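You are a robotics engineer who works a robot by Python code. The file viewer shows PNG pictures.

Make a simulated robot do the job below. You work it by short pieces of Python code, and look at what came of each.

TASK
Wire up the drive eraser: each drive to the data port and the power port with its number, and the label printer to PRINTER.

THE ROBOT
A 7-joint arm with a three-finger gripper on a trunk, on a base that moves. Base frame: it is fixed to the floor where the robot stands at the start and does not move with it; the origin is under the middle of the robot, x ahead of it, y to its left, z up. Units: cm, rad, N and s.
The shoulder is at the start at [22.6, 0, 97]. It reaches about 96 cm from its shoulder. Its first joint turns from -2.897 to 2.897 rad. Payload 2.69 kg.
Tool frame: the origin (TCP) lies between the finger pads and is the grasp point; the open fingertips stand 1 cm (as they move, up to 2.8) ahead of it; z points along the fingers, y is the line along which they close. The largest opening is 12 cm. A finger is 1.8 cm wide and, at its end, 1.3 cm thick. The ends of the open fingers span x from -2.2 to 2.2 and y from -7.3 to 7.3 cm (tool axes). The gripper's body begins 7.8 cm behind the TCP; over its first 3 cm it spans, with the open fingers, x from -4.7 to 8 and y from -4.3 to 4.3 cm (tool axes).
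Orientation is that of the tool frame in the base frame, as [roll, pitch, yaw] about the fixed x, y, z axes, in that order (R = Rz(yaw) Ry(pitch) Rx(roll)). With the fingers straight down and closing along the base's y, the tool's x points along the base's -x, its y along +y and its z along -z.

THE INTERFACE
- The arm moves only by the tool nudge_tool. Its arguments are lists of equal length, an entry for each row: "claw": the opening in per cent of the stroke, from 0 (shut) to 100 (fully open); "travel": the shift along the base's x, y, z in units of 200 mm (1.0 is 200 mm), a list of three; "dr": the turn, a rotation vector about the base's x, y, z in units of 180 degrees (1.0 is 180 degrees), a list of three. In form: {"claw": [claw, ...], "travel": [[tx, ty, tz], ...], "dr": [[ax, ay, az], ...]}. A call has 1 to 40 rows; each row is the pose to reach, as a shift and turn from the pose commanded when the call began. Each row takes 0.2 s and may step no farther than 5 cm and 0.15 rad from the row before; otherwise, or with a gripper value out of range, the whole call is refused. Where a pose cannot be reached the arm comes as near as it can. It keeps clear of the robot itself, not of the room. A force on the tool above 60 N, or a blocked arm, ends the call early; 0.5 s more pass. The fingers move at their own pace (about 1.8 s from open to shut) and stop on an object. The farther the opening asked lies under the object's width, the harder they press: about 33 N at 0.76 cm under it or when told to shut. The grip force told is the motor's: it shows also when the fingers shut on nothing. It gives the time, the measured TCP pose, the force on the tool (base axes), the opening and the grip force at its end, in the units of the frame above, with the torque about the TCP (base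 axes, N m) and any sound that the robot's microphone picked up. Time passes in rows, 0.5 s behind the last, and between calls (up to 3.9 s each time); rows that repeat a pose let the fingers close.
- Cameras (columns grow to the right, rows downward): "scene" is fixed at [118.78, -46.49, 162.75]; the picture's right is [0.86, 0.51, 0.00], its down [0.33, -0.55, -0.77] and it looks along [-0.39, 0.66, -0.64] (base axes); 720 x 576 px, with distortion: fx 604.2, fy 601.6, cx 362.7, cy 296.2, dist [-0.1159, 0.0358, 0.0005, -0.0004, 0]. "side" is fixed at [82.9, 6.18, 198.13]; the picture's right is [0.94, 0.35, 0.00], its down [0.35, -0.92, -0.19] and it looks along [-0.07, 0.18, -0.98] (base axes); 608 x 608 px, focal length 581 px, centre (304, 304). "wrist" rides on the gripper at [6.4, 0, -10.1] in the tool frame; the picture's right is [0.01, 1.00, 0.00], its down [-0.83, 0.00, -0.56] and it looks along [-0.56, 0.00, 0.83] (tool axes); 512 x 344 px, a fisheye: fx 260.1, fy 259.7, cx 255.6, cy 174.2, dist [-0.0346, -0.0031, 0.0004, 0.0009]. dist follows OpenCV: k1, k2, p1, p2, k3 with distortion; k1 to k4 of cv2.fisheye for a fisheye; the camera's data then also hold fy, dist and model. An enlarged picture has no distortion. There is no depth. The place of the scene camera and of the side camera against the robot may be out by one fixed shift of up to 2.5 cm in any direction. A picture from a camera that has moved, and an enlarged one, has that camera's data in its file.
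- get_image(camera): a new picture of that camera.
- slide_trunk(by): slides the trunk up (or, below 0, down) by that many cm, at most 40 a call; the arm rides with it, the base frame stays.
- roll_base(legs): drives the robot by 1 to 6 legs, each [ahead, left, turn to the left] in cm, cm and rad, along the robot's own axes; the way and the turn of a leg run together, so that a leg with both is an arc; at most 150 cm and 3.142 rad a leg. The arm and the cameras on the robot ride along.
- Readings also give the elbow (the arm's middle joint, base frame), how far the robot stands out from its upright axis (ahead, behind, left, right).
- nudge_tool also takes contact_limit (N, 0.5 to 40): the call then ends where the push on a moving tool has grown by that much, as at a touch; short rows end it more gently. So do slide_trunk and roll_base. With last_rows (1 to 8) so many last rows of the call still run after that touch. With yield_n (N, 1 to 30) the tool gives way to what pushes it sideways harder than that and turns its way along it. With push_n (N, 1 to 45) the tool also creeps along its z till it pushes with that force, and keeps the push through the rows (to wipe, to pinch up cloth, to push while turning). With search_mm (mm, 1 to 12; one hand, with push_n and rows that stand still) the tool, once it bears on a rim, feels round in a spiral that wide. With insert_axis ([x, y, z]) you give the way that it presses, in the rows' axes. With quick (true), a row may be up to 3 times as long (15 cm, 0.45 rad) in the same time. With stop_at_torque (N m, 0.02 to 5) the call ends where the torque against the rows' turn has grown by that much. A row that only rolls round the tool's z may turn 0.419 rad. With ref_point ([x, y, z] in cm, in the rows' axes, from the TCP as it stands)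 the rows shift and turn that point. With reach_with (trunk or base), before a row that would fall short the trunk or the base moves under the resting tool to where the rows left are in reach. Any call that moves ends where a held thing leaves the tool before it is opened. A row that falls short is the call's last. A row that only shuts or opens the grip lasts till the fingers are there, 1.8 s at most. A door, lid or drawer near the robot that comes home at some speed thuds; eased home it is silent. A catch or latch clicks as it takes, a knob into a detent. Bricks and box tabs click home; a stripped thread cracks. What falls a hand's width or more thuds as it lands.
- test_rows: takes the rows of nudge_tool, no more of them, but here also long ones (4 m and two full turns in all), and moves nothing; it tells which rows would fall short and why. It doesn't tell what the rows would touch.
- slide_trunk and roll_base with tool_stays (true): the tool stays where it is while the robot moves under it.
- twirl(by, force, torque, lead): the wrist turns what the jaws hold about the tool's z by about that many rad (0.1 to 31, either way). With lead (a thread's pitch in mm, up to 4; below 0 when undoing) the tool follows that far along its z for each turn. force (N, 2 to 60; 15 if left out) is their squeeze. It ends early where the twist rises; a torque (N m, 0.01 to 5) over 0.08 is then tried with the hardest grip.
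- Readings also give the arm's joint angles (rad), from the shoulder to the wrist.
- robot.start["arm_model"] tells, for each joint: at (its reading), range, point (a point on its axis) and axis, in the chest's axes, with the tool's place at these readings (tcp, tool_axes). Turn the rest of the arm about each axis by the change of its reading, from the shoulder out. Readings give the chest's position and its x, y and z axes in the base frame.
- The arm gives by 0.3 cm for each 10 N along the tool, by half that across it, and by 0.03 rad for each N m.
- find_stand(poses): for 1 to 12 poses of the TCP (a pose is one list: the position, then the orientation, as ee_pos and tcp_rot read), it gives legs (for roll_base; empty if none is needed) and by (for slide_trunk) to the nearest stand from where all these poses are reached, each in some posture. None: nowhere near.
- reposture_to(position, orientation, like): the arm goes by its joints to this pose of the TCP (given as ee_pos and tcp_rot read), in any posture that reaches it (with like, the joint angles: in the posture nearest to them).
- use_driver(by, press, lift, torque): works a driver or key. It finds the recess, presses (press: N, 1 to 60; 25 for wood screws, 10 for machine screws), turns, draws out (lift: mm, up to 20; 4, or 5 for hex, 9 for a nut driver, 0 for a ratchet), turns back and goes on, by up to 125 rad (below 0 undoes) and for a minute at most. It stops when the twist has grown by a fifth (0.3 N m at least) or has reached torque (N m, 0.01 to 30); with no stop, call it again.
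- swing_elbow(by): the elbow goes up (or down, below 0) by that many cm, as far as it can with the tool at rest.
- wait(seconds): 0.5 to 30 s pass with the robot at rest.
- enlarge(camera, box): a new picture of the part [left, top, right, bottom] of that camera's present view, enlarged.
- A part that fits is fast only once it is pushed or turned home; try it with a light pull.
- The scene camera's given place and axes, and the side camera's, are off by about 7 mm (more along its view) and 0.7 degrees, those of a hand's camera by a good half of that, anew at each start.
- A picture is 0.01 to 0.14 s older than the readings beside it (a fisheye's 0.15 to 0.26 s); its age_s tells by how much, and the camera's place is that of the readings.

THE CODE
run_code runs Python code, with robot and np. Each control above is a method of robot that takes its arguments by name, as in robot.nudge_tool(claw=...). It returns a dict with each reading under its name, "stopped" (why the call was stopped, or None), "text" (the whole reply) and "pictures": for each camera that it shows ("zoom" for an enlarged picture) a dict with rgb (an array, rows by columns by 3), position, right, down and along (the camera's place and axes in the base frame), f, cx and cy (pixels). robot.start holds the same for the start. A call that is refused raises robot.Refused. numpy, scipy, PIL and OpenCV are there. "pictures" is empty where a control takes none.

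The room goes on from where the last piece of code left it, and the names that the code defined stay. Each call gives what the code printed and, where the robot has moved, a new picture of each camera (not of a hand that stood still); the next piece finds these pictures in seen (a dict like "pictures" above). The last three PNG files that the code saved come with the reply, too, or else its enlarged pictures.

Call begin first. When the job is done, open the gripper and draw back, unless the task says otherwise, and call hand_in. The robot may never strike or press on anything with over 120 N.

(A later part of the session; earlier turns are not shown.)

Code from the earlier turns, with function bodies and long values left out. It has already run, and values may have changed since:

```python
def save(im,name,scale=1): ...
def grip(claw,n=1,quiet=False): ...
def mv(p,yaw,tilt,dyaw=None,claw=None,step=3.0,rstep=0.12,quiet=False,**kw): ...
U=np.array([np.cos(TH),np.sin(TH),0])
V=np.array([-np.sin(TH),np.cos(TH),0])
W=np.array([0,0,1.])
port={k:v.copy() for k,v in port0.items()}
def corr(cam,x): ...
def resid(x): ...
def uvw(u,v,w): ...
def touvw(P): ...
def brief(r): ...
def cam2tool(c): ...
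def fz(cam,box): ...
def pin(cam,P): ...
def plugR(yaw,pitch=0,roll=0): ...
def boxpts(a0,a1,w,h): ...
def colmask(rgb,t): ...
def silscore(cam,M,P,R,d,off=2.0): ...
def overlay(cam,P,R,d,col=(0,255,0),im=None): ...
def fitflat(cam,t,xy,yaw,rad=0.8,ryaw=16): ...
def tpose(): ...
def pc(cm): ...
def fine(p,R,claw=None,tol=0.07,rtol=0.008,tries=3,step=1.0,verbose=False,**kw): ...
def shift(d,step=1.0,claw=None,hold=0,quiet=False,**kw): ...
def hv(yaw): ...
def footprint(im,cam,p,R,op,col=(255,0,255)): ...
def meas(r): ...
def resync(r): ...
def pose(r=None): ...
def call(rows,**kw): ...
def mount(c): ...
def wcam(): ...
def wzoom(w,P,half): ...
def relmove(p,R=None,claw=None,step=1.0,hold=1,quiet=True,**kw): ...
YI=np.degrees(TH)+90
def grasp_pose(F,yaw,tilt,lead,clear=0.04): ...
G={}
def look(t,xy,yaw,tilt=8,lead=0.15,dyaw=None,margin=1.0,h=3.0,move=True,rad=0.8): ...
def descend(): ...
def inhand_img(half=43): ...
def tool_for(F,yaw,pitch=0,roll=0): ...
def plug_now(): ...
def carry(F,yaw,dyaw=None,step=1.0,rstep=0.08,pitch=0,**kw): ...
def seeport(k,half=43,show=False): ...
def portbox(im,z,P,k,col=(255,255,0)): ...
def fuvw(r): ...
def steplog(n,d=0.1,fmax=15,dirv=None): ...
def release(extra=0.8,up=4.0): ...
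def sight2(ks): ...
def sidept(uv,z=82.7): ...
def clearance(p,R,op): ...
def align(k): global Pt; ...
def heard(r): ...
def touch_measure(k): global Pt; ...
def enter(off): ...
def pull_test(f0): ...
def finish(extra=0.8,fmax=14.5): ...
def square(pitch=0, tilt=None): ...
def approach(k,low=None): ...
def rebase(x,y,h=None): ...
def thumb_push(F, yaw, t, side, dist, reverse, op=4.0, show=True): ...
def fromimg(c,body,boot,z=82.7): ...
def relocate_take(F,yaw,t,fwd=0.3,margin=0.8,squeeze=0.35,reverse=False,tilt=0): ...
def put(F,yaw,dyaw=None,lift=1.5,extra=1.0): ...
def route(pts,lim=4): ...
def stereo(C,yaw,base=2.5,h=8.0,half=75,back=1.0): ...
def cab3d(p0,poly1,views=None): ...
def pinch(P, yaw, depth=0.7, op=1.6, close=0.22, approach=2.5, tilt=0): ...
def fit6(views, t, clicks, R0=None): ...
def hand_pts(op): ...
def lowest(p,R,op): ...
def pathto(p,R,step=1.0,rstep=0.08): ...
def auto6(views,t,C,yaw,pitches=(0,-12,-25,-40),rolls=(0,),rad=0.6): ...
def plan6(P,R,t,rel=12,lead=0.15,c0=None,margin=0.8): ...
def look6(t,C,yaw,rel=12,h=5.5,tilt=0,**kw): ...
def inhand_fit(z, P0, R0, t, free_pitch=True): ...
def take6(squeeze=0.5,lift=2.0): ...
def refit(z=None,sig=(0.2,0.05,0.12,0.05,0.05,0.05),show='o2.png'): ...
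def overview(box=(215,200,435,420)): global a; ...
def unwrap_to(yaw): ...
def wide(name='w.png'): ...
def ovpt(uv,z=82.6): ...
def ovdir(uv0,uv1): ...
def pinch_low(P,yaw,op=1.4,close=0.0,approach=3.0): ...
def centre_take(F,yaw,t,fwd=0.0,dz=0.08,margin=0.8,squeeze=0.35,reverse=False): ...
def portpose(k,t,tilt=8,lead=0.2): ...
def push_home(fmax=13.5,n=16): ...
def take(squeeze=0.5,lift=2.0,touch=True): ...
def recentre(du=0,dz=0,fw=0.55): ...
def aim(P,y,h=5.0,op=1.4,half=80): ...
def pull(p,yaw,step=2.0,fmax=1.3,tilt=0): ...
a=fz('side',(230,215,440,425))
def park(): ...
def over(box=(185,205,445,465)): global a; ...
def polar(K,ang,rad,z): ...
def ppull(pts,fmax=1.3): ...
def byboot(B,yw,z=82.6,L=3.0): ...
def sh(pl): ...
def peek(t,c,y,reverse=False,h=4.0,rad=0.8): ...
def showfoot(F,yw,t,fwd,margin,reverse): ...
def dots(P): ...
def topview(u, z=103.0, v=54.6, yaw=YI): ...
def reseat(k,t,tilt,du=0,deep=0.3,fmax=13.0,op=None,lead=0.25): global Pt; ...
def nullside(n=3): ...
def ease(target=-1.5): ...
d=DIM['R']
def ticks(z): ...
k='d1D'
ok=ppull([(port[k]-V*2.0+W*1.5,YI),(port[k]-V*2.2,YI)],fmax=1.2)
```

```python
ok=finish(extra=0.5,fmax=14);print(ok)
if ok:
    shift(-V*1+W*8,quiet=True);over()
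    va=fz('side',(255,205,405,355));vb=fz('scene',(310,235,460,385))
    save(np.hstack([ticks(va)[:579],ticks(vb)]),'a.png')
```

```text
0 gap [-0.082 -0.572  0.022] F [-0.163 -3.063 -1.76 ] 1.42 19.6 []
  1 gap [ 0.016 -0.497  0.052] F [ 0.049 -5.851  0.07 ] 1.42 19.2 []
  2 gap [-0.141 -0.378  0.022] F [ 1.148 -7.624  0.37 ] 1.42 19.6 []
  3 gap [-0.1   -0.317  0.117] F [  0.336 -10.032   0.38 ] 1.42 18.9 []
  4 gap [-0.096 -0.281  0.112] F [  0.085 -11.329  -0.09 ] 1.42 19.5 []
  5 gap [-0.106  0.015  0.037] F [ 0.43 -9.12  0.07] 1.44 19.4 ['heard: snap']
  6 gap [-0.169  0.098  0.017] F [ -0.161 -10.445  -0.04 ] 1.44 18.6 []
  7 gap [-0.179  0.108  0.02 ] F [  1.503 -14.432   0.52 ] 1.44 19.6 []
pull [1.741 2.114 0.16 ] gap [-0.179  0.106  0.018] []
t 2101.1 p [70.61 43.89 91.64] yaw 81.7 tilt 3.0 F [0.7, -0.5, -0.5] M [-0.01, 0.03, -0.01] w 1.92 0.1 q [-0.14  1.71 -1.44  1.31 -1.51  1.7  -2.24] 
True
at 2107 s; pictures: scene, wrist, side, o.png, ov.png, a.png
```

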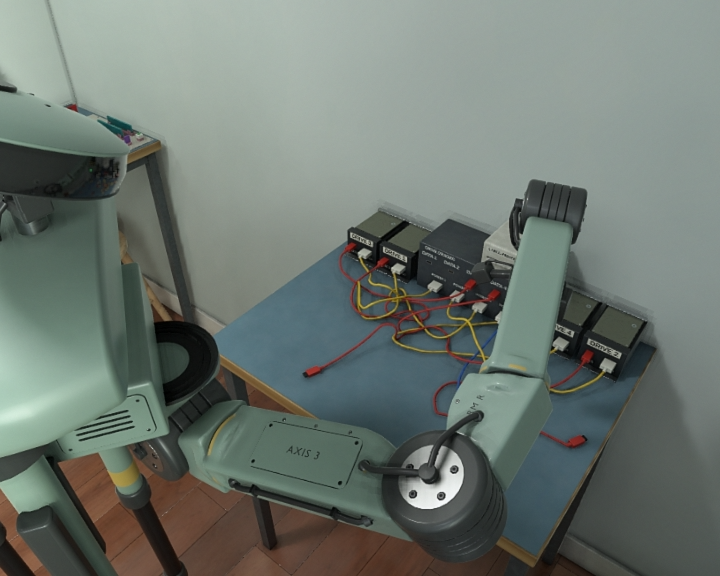

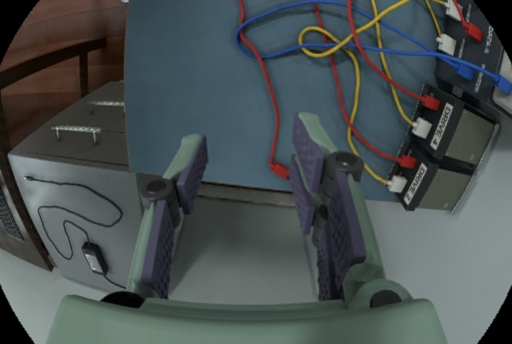

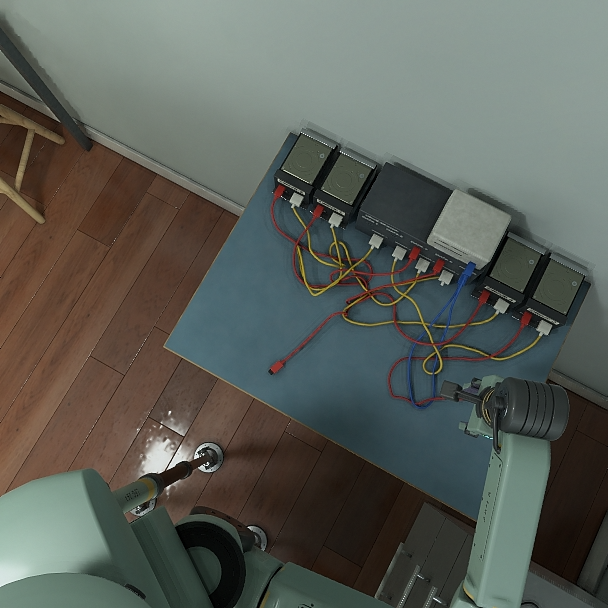

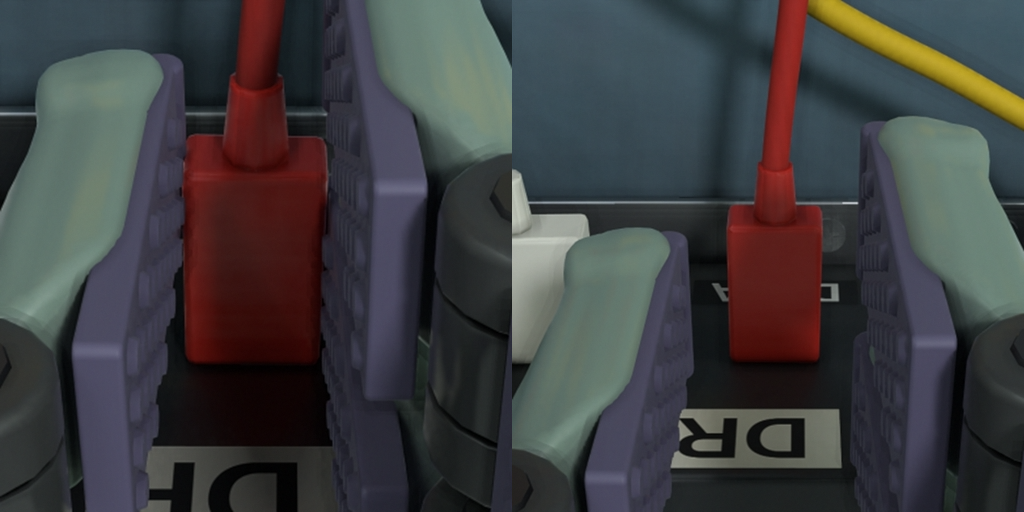

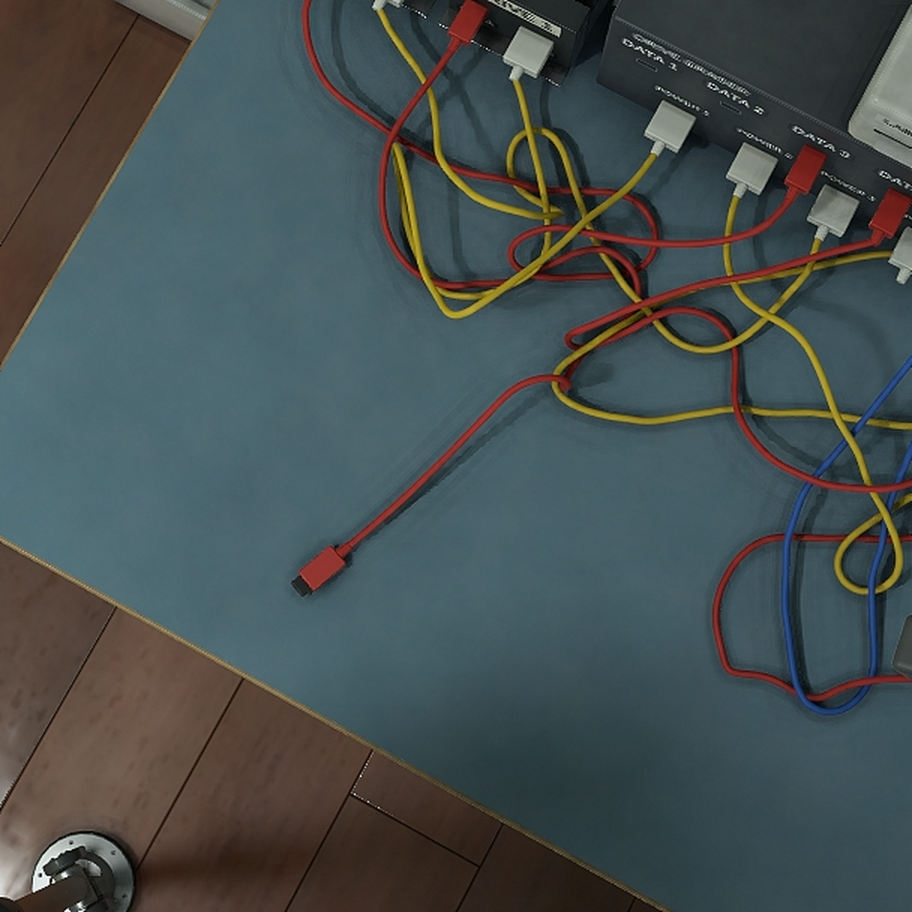

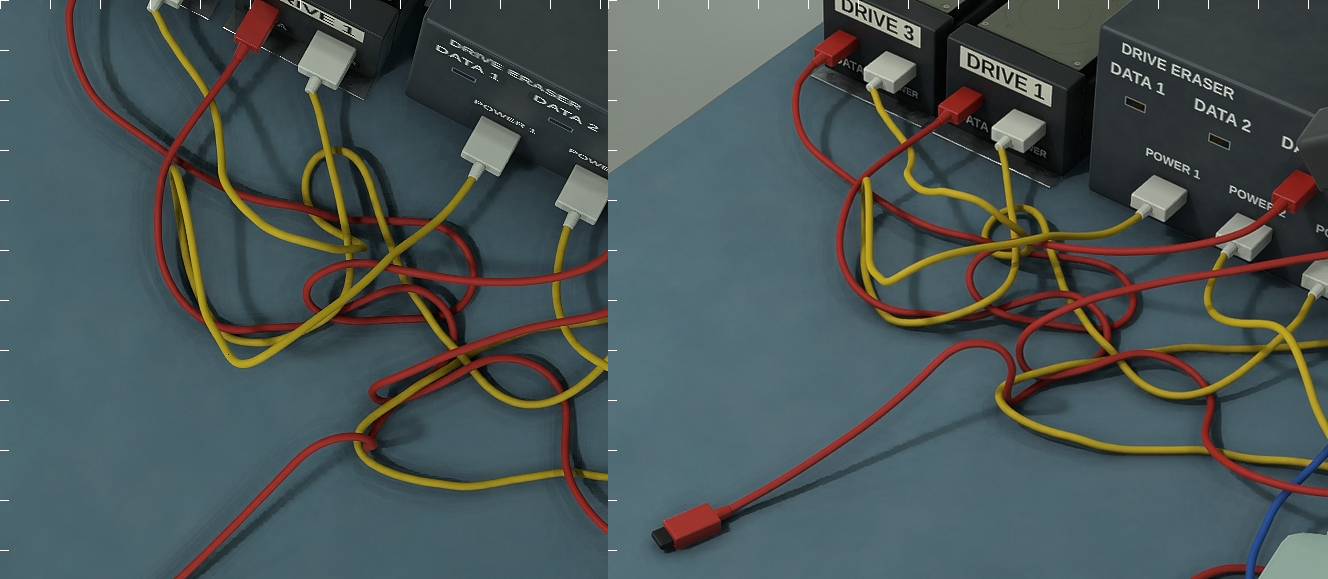

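```python
c,y=fromimg(a,(322/1.5,569/1.5),(349/1.5,547/1.5));print(c,y)
mv([88,15,100],-60,0,quiet=True)
mv([c[0]+1,c[1]+2,95],y,3,dyaw=unwrap_to(y),claw=pc(5),quiet=True)
look('R',c,y,tilt=4,lead=0.15,margin=0.7)
```

```text
[74.33  13.849 82.7  ] -120.22839798513773
plug [73.644 13.066 82.31 ] yaw -119.3 score 0.78 q [ 0.5   1.83 -1.43  2.36 -1.23  1.47  1.69]
at 2113 s; pictures: scene, wrist, side, o.png
```

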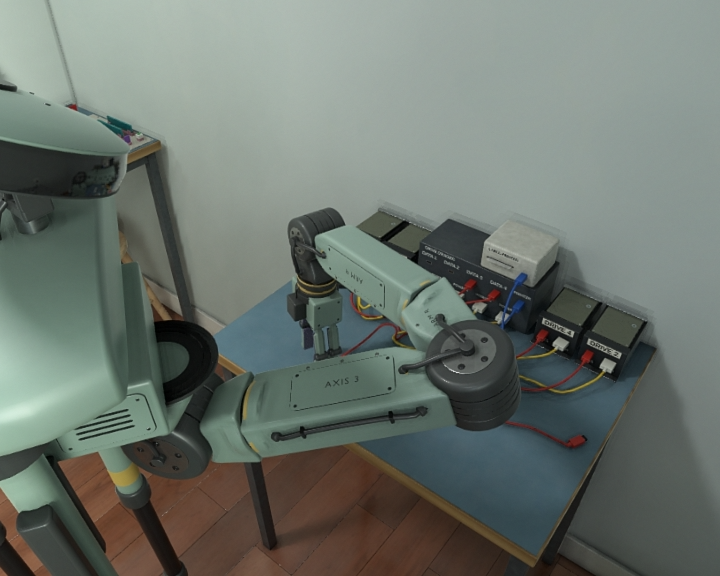

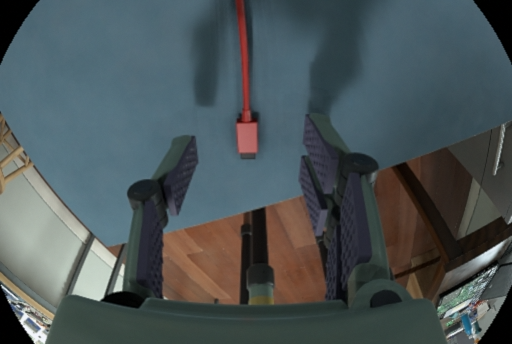

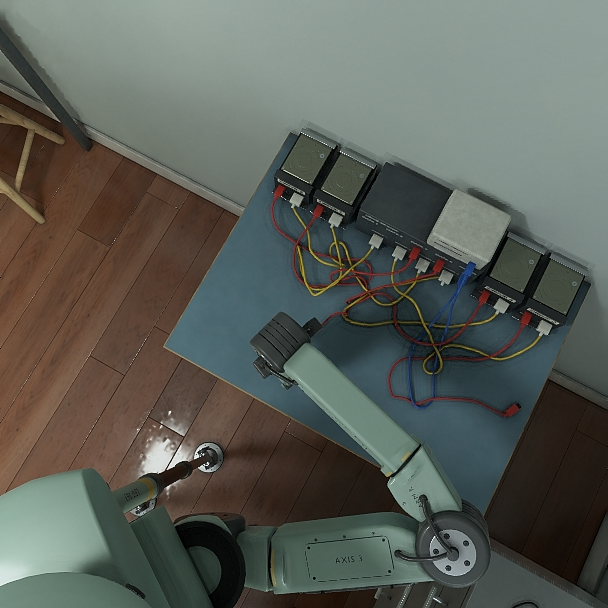

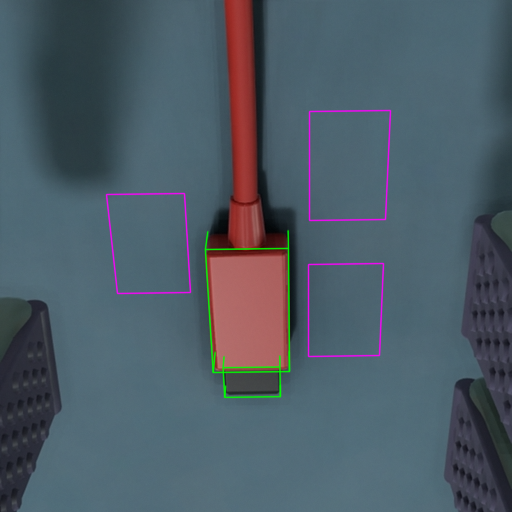

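```python
ok=take(touch=True,lift=2.0);print(ok);square(0)
```

```text
second look [ 0.141 -0.03   0.   ] 0.1 0.80
t 2117.5 p [74.88 15.3  85.06] yaw -119.3 tilt 4.2 F [-0.4, 0.2, -0.3] M [-0.01, -0.03, -0.05] w 2.08 0.1 q [ 0.47  1.8  -1.52  2.35 -1.29  1.44  1.67] 
touch-down 2 dz -0.17 [0.1, -0.5, 2.4]
t 2122.6 p [74.84 15.43 84.82] yaw -119.4 tilt 3.9 F [1.07, -0.67, 2.21] M [-0.02, -0.08, 0.0] w 1.41 17.0 q [ 0.47  1.8  -1.52  2.35 -1.3   1.44  1.68] 
in hand [-2.397 -0.036  2.687] yaw off -0.7 score 0.74
t 2124.1 p [74.9  15.26 86.82] yaw -119.4 tilt 3.9 F [-0.2, -0.1, 0.4] M [0.02, -0.01, 0.04] w 1.41 17.9 q [ 0.48  1.82 -1.47  2.34 -1.25  1.46  1.67] 
True
at 2124 s; pictures: scene, wrist, side, o.png
```

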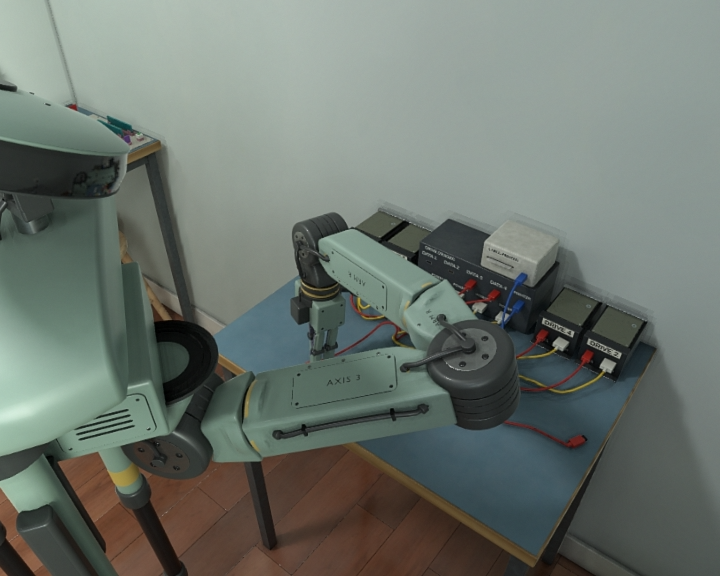

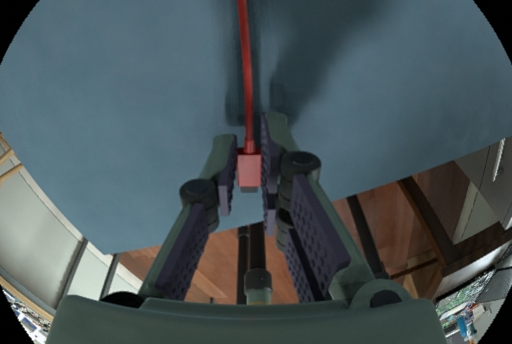

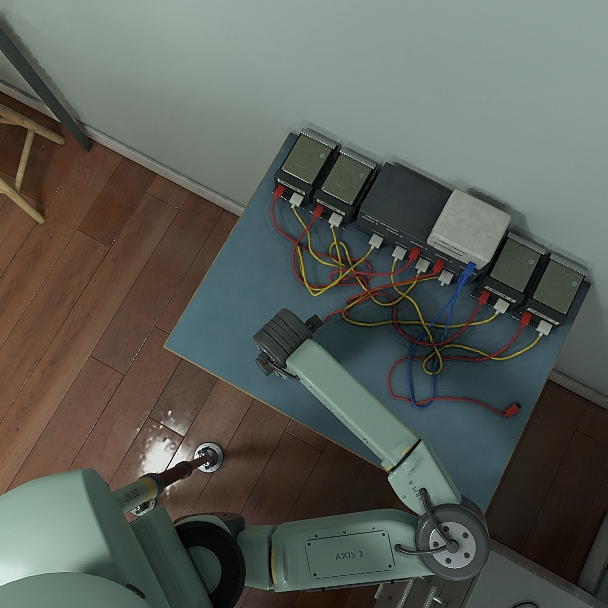

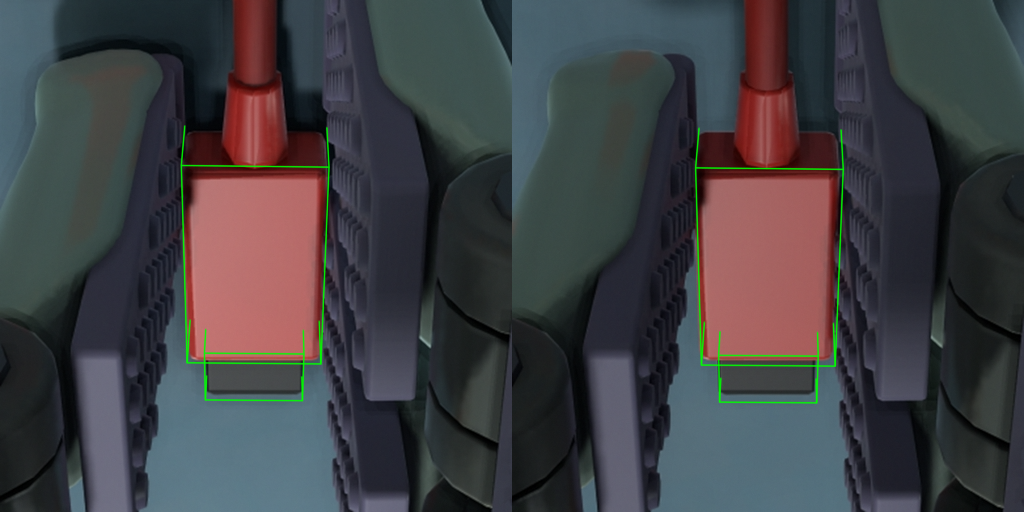

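```python
k='D1'
ok=ppull([([78,15,89],-95),([85,18,95],-50),([89,26,98],10),([87,34,97],60),([83,39,94],YI),(port[k]-V*3.5+W*2,YI)],fmax=1.0);print(ok)
save(wzoom(wcam(),np.array([82,35,85]),110)['rgb'],'o.png',1.4)
```

```text
[78.1 14.9 89. ] [-0.22 -0.2  -0.14]
   [85.  18.  94.9] [ 0.15 -0.11  0.05]
   [89.  26.1 98.1] [ 0.05  0.27 -0.22]
   [87.1 33.9 96.9] [-0.08 -0.27 -0.22]
   [83.  39.1 93.9] [ 0.33  0.03 -0.07]
   [81.1 42.1 91.2] [-0.19 -0.05 -0.04]
True
at 2149 s; pictures: scene, wrist, side, o.png
```

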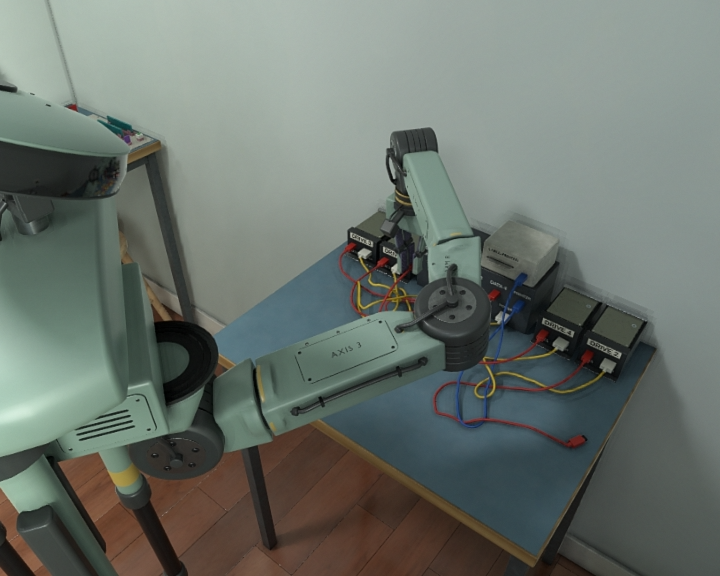

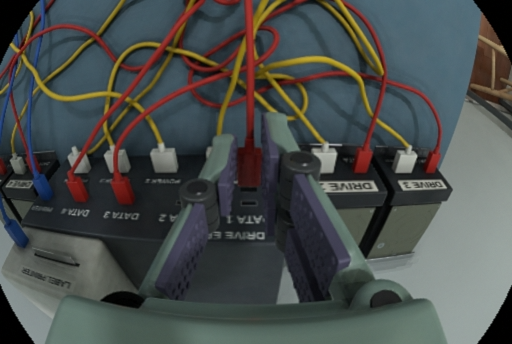

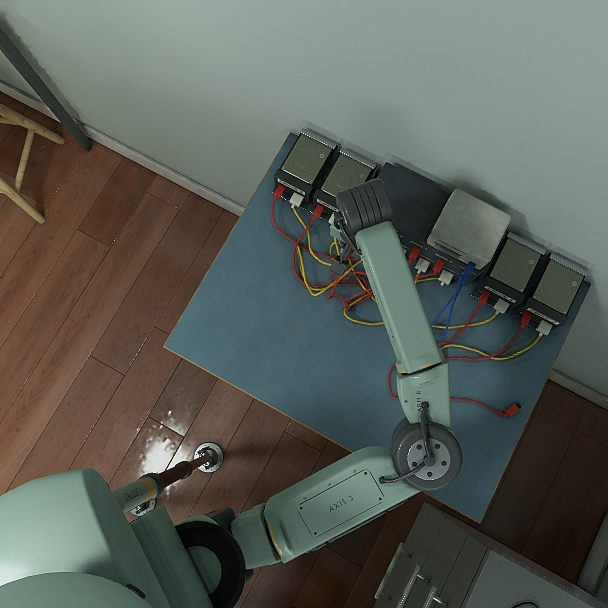

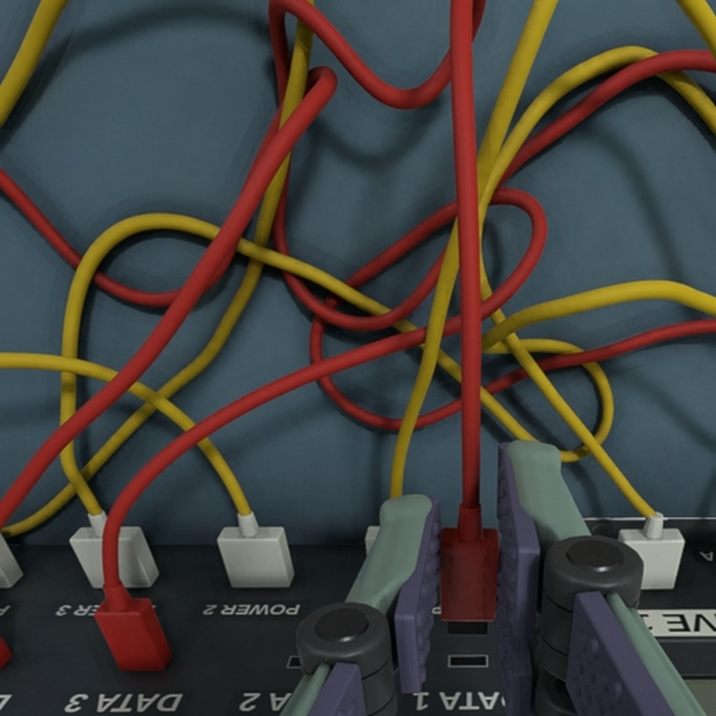

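```python
ok=ppull([(port[k]-V*2.6,YI)],fmax=1.2)
if ok:print(approach(k))
```

```text
[81.2 43.  89.2] [0.23 0.26 0.04]
port D1 seen at [74.452 56.541 89.295] diff [-0.018  0.     0.112] score 0.88 (1.04, 0.92)
t 2155.2 p [81.18 42.69 91.27] yaw 82.0 tilt 4.2 F [0.7, -0.4, 0.3] M [-0.04, 0.02, -0.01] w 1.44 17.9 q [ 0.09  1.71 -1.45  1.41 -1.5   1.66 -2.37] STOP: stopped in row 10: the force on the tool changed by as much as was asked; the commanded pose now lies on the row's line, as far along as the tool got
touch: tip [74.497 56.824 88.694] port-tip [-0.02   0.     0.378] port-stored [ 0.007  0.283 -0.11 ] score 0.79 F [ 0.302 -1.068 -0.1  ]
t 2159.3 p [81.11 42.72 91.7 ] yaw 82.0 tilt 4.3 F [0.4, -0.9, 0.0] M [-0.04, 0.0, 0.01] w 1.44 17.3 q [ 0.09  1.72 -1.44  1.41 -1.5   1.67 -2.37] STOP: stopped in row 6: the force on the tool changed by as much as was asked; the commanded pose now lies on the row's line, as far along as the tool got
gap [-0.048 -0.6    0.123] F [ 0.57  0.04 -0.13]
True
at 2160 s; pictures: scene, wrist, side, o.png
```

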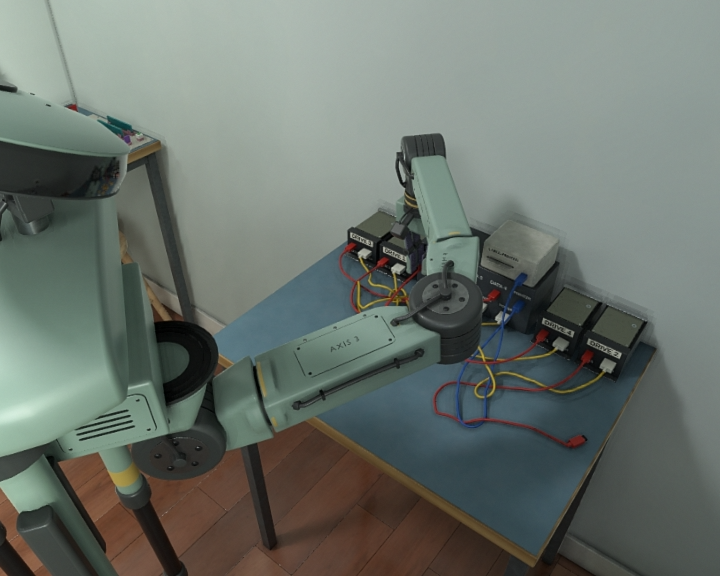

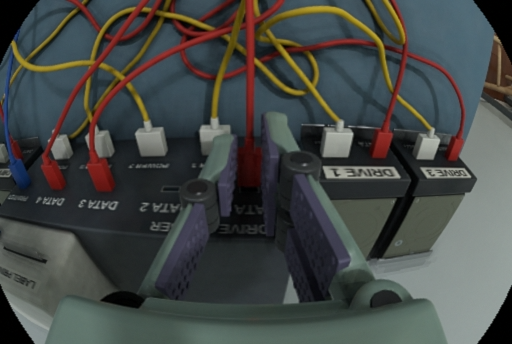

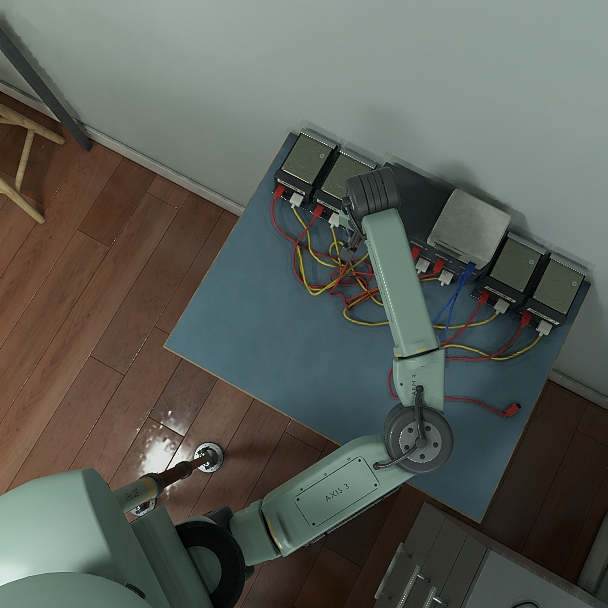

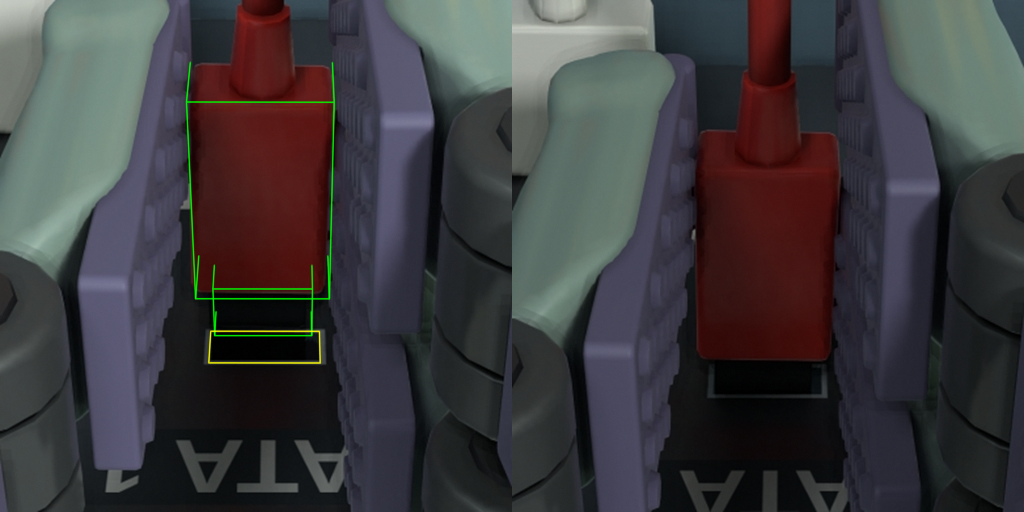

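```python
shift(-U*0.03,hold=1,quiet=True)
ok=finish(extra=0.55,fmax=14);print(ok)
if ok:
    shift(-V*4+W*5,quiet=True);mv([70,22,101],30,0,quiet=True)
    a=fz('side',(340,230,580,470));save(a['rgb'],'ov.png',1.5)
    vb=fz('scene',(410,265,630,485));save(vb['rgb'],'b.png',1.2)
```

```text
0 gap [-0.109 -0.554  0.122] F [ 1.013 -4.886  0.44 ] 1.44 17.3 []
  1 gap [ 0.033 -0.596 -0.028] F [ 1.668 -5.804  1.76 ] 1.44 17.0 []
  2 gap [-0.029 -0.48   0.021] F [ 0.517 -8.592  1.99 ] 1.44 17.2 []
  3 gap [-0.019 -0.4    0.078] F [  0.471 -10.629   0.26 ] 1.44 17.1 []
  4 gap [-0.062 -0.05   0.151] F [ 0.612 -8.478  1.78 ] 1.44 17.2 ['heard: snap']
  5 gap [-0.089  0.024  0.108] F [-0.181 -9.802  0.49 ] 1.44 16.7 []
  6 gap [-0.087  0.04   0.103] F [  0.965 -13.336   1.73 ] 1.44 17.2 []
pull [-1.142  2.222  1.44 ] gap [-0.042  0.136  0.032] []
t 2170.9 p [81.11 42.44 95.89] yaw 82.0 tilt 4.0 F [-0.5, 0.6, 0.4] M [-0.01, 0.02, -0.01] w 1.95 0.0 q [ 0.08  1.77 -1.4   1.37 -1.45  1.72 -2.38] 
True
at 2175 s; pictures: scene, wrist, side, o.png, ov.png, b.png
```

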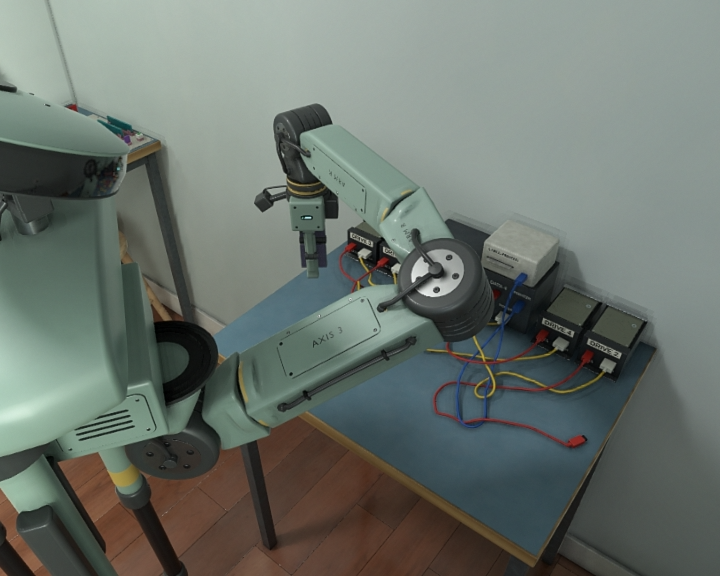

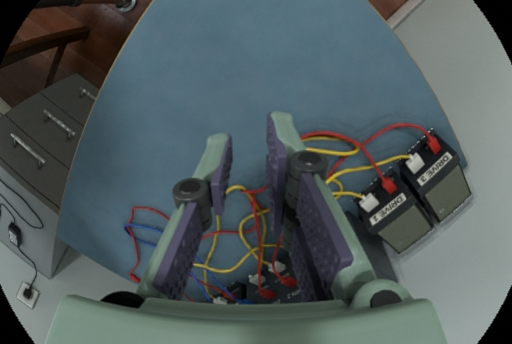

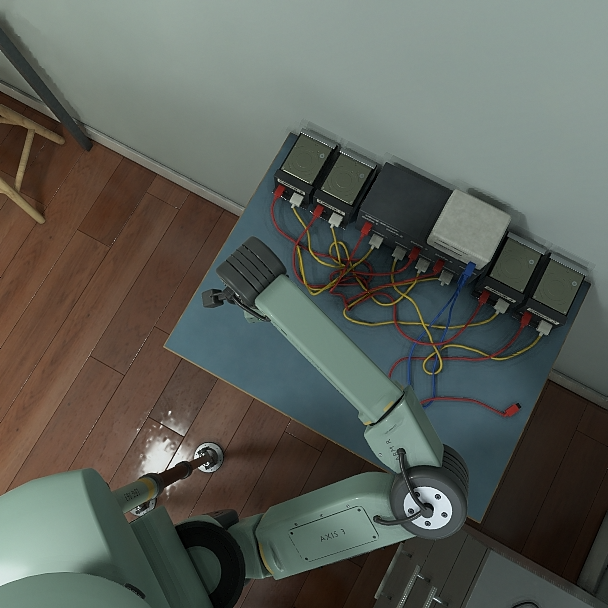

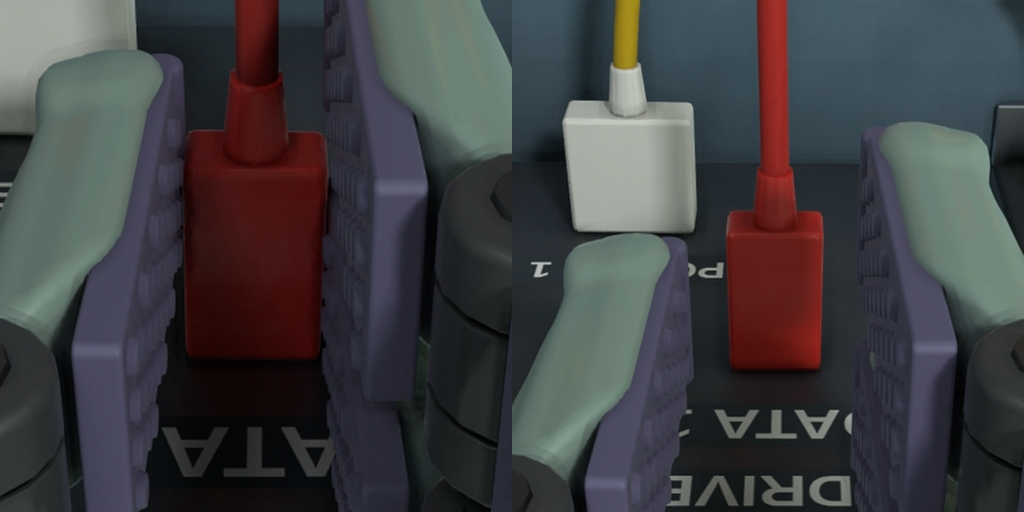

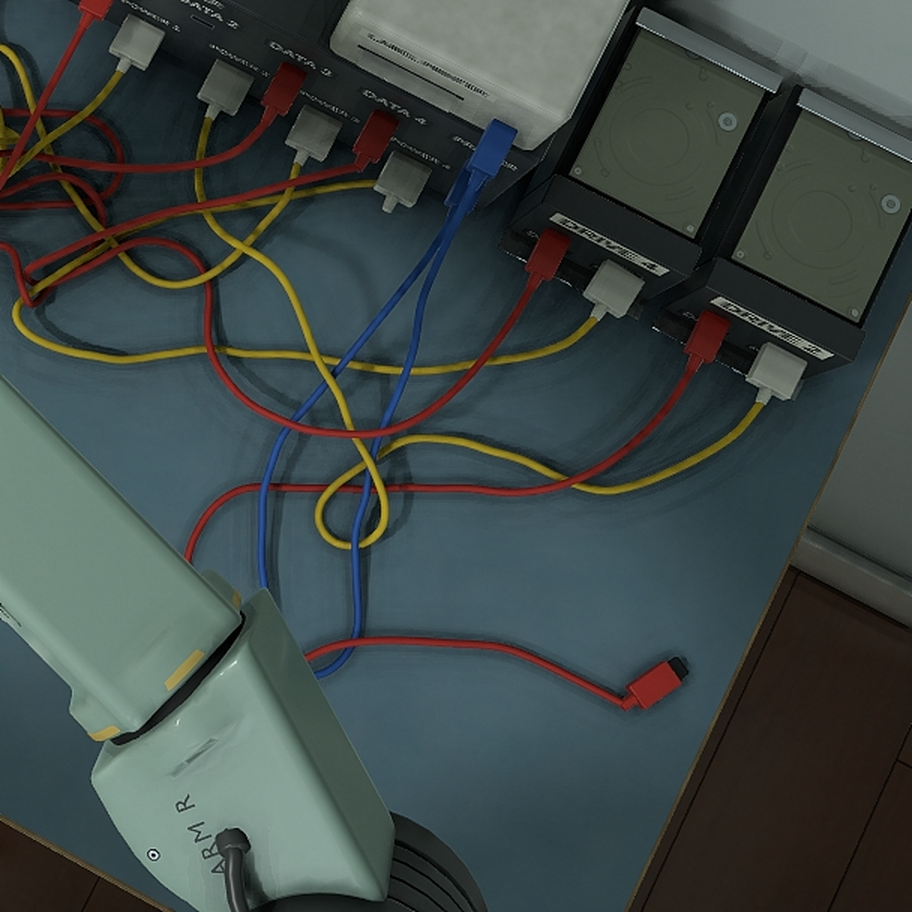

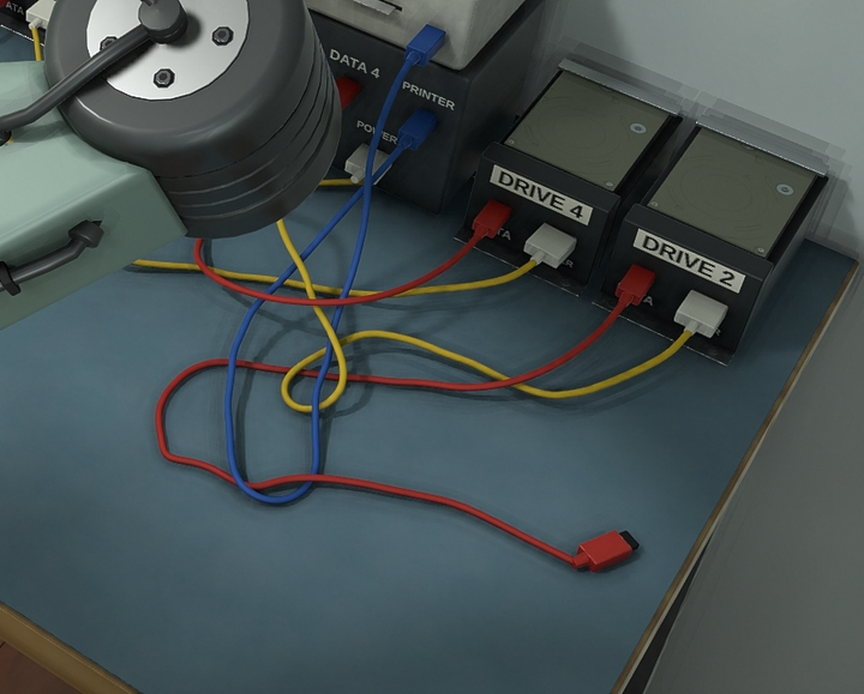

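```python
c,y=fromimg(a,(655/1.5,686/1.5),(628/1.5,707/1.5));print(c,y)
mv([105,14,101],40,0,quiet=True)
F,yw=peek('R',c,y,reverse=False)
showfoot(F,yw,'R',0.3,0.8,False)
```

```text
[119.93   21.945  82.7  ] 56.292486663760286
plug [120.666  23.154  82.31 ] 54.1 0.78 [ 0.87  1.67 -1.46  1.45 -1.48  1.69 -2.66]
at 2181 s; pictures: scene, wrist, side, o.png
```

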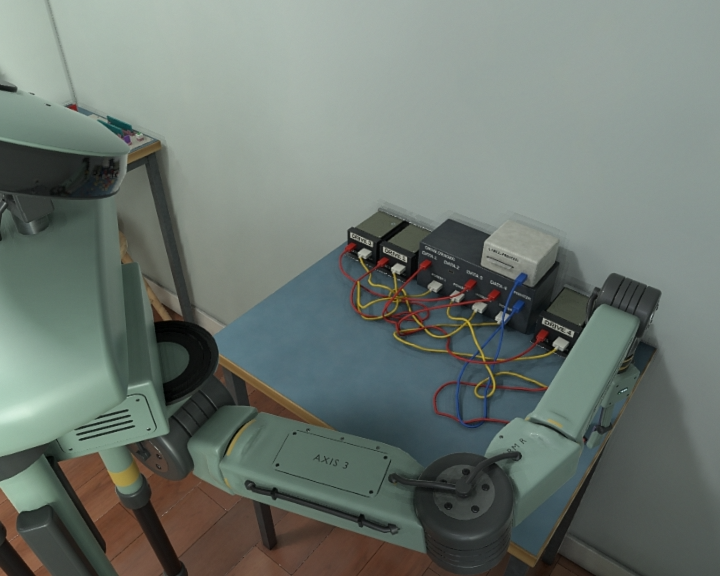

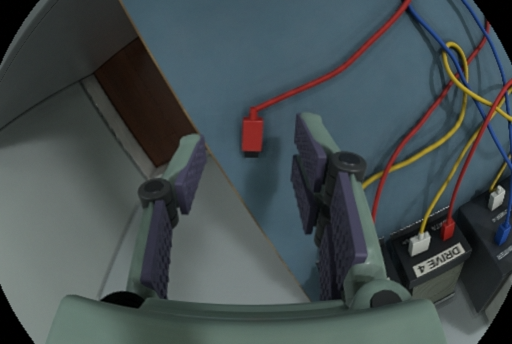

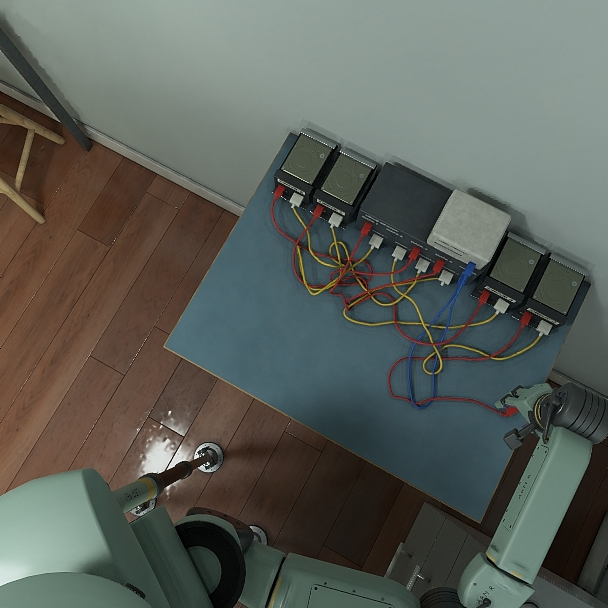

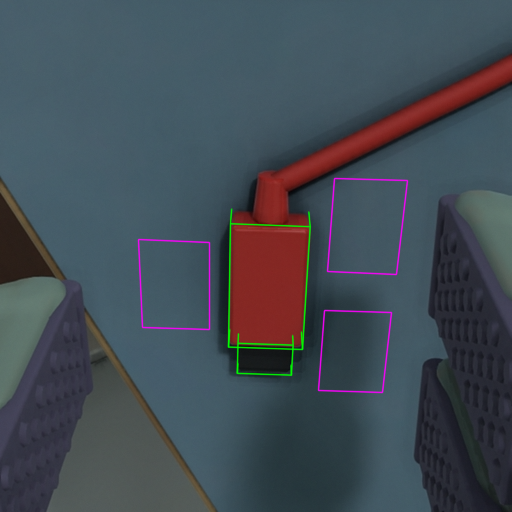

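```python
ok=centre_take(F,yw,'R',fwd=0.3,dz=0.08,margin=0.8,squeeze=0.45,reverse=False);print(ok)
if ok:
    shift([0,0,0.7],quiet=True)
    ok=ppull([([122,19,83],15),([121.3,14,83],-15)],fmax=0.9);print(ok)
    Fd=np.array([120.9,14.1,82.31])
    p,R=tool_for(Fd,np.radians(-15));relmove(p+[0,0,0.03],R,step=0.3,contact_limit=4,quiet=False)
    grip(pc(2.2),3,True);shift([0,0,3.5],quiet=True)
    look('R',Fd[:2]-hv(np.radians(-15))[:2]*1.22,-10,tilt=4,lead=0.15,margin=0.7,rad=1.3)
```

```text
t 2185.1 p [120.21  22.71  84.83] yaw 53.9 tilt 0.2 F [0.7, -0.8, 0.6] M [0.01, 0.03, -0.06] w 2.24 0.1 q [ 0.84  1.63 -1.52  1.42 -1.53  1.63 -2.63] 
t 2187.1 p [120.22  22.7   84.82] yaw 54.0 tilt -0.3 F [-0.18, -0.1, 0.08] M [-0.01, 0.01, 0.02] w 1.42 17.0 q [ 0.84  1.62 -1.52  1.41 -1.52  1.64 -2.64] 
True
   [122.1  19.   83. ] [-0.06 -0.06 -0.17]
   [121.3  14.   83.1] [-0.21 -0.03 -0.2 ]
True
t 2195.7 p [120.22  14.45  84.87] yaw -15.4 tilt -0.6 F [0.8, 0.5, 0.7] M [0.01, 0.01, -0.01] w 1.42 15.9 q [ 1.07  1.65 -1.52  1.64 -1.48  1.61 -1.43] 
plug [120.965  14.14   82.31 ] yaw -15.9 score 0.79 q [ 1.07  1.71 -1.5   1.73 -1.49  1.63 -1.44]
at 2199 s; pictures: scene, wrist, side, o.png
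```

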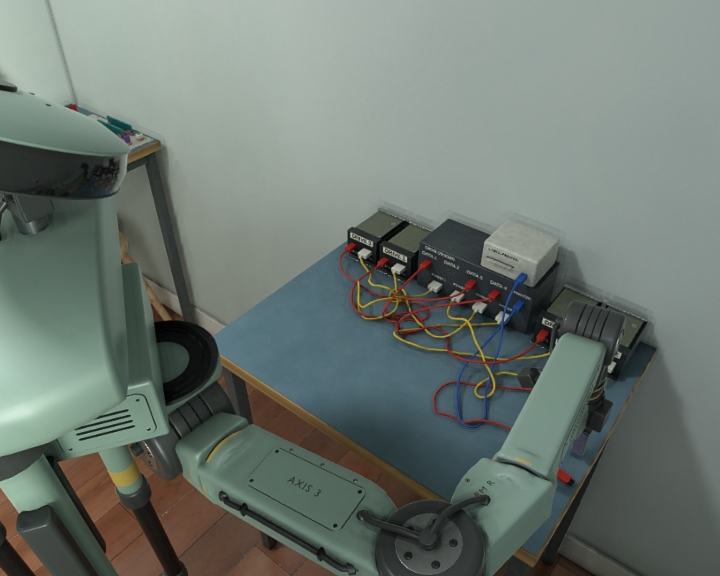

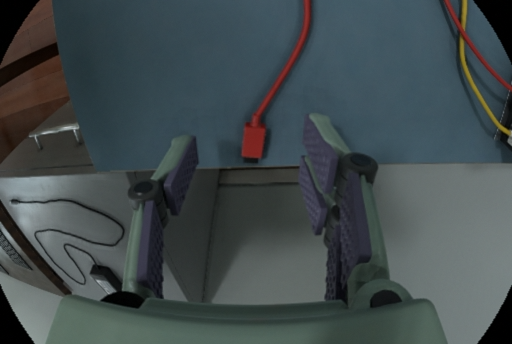

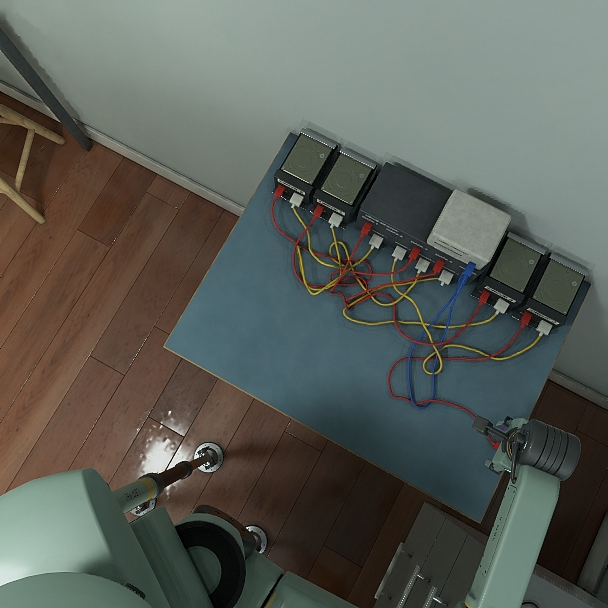

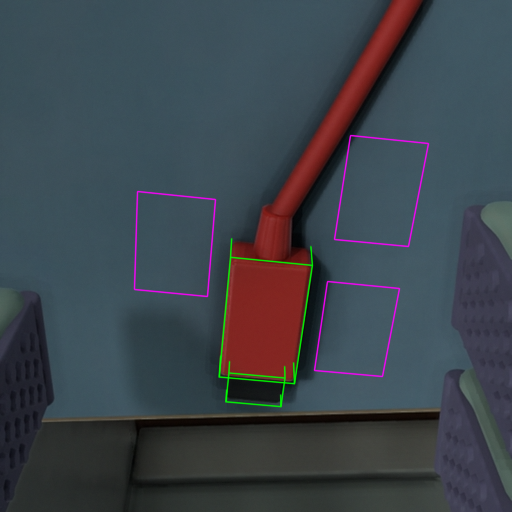

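```python
G['op']=d['w']+0.8
ok=take(touch=True,lift=1.2);print(ok);square(0)
```

```text
second look [-0.07  -0.032  0.   ] -0.3 0.73
t 2203.7 p [118.28  14.86  85.14] yaw -15.6 tilt 4.0 F [-0.2, 0.0, 0.1] M [0.0, 0.0, 0.0] w 2.16 0.1 q [ 1.06  1.68 -1.54  1.73 -1.53  1.6  -1.33] 
touch-down 3 dz -0.14 [1.8, 0.9, 3.3]
t 2209.6 p [118.29  14.92  84.99] yaw -15.9 tilt 3.8 F [1.43, 1.03, 2.48] M [0.0, -0.03, -0.02] w 1.42 20.1 q [ 1.06  1.68 -1.54  1.73 -1.53  1.6  -1.32] 
in hand [-2.6   -0.08   2.792] yaw off -0.8 score 0.77
t 2210.6 p [118.21  14.83  86.03] yaw -15.9 tilt 3.8 F [0.7, -0.5, -0.6] M [0.01, 0.03, 0.0] w 1.42 19.7 q [ 1.06  1.69 -1.53  1.73 -1.51  1.61 -1.32] 
True
at 2211 s; pictures: scene, wrist, side, o.png
```

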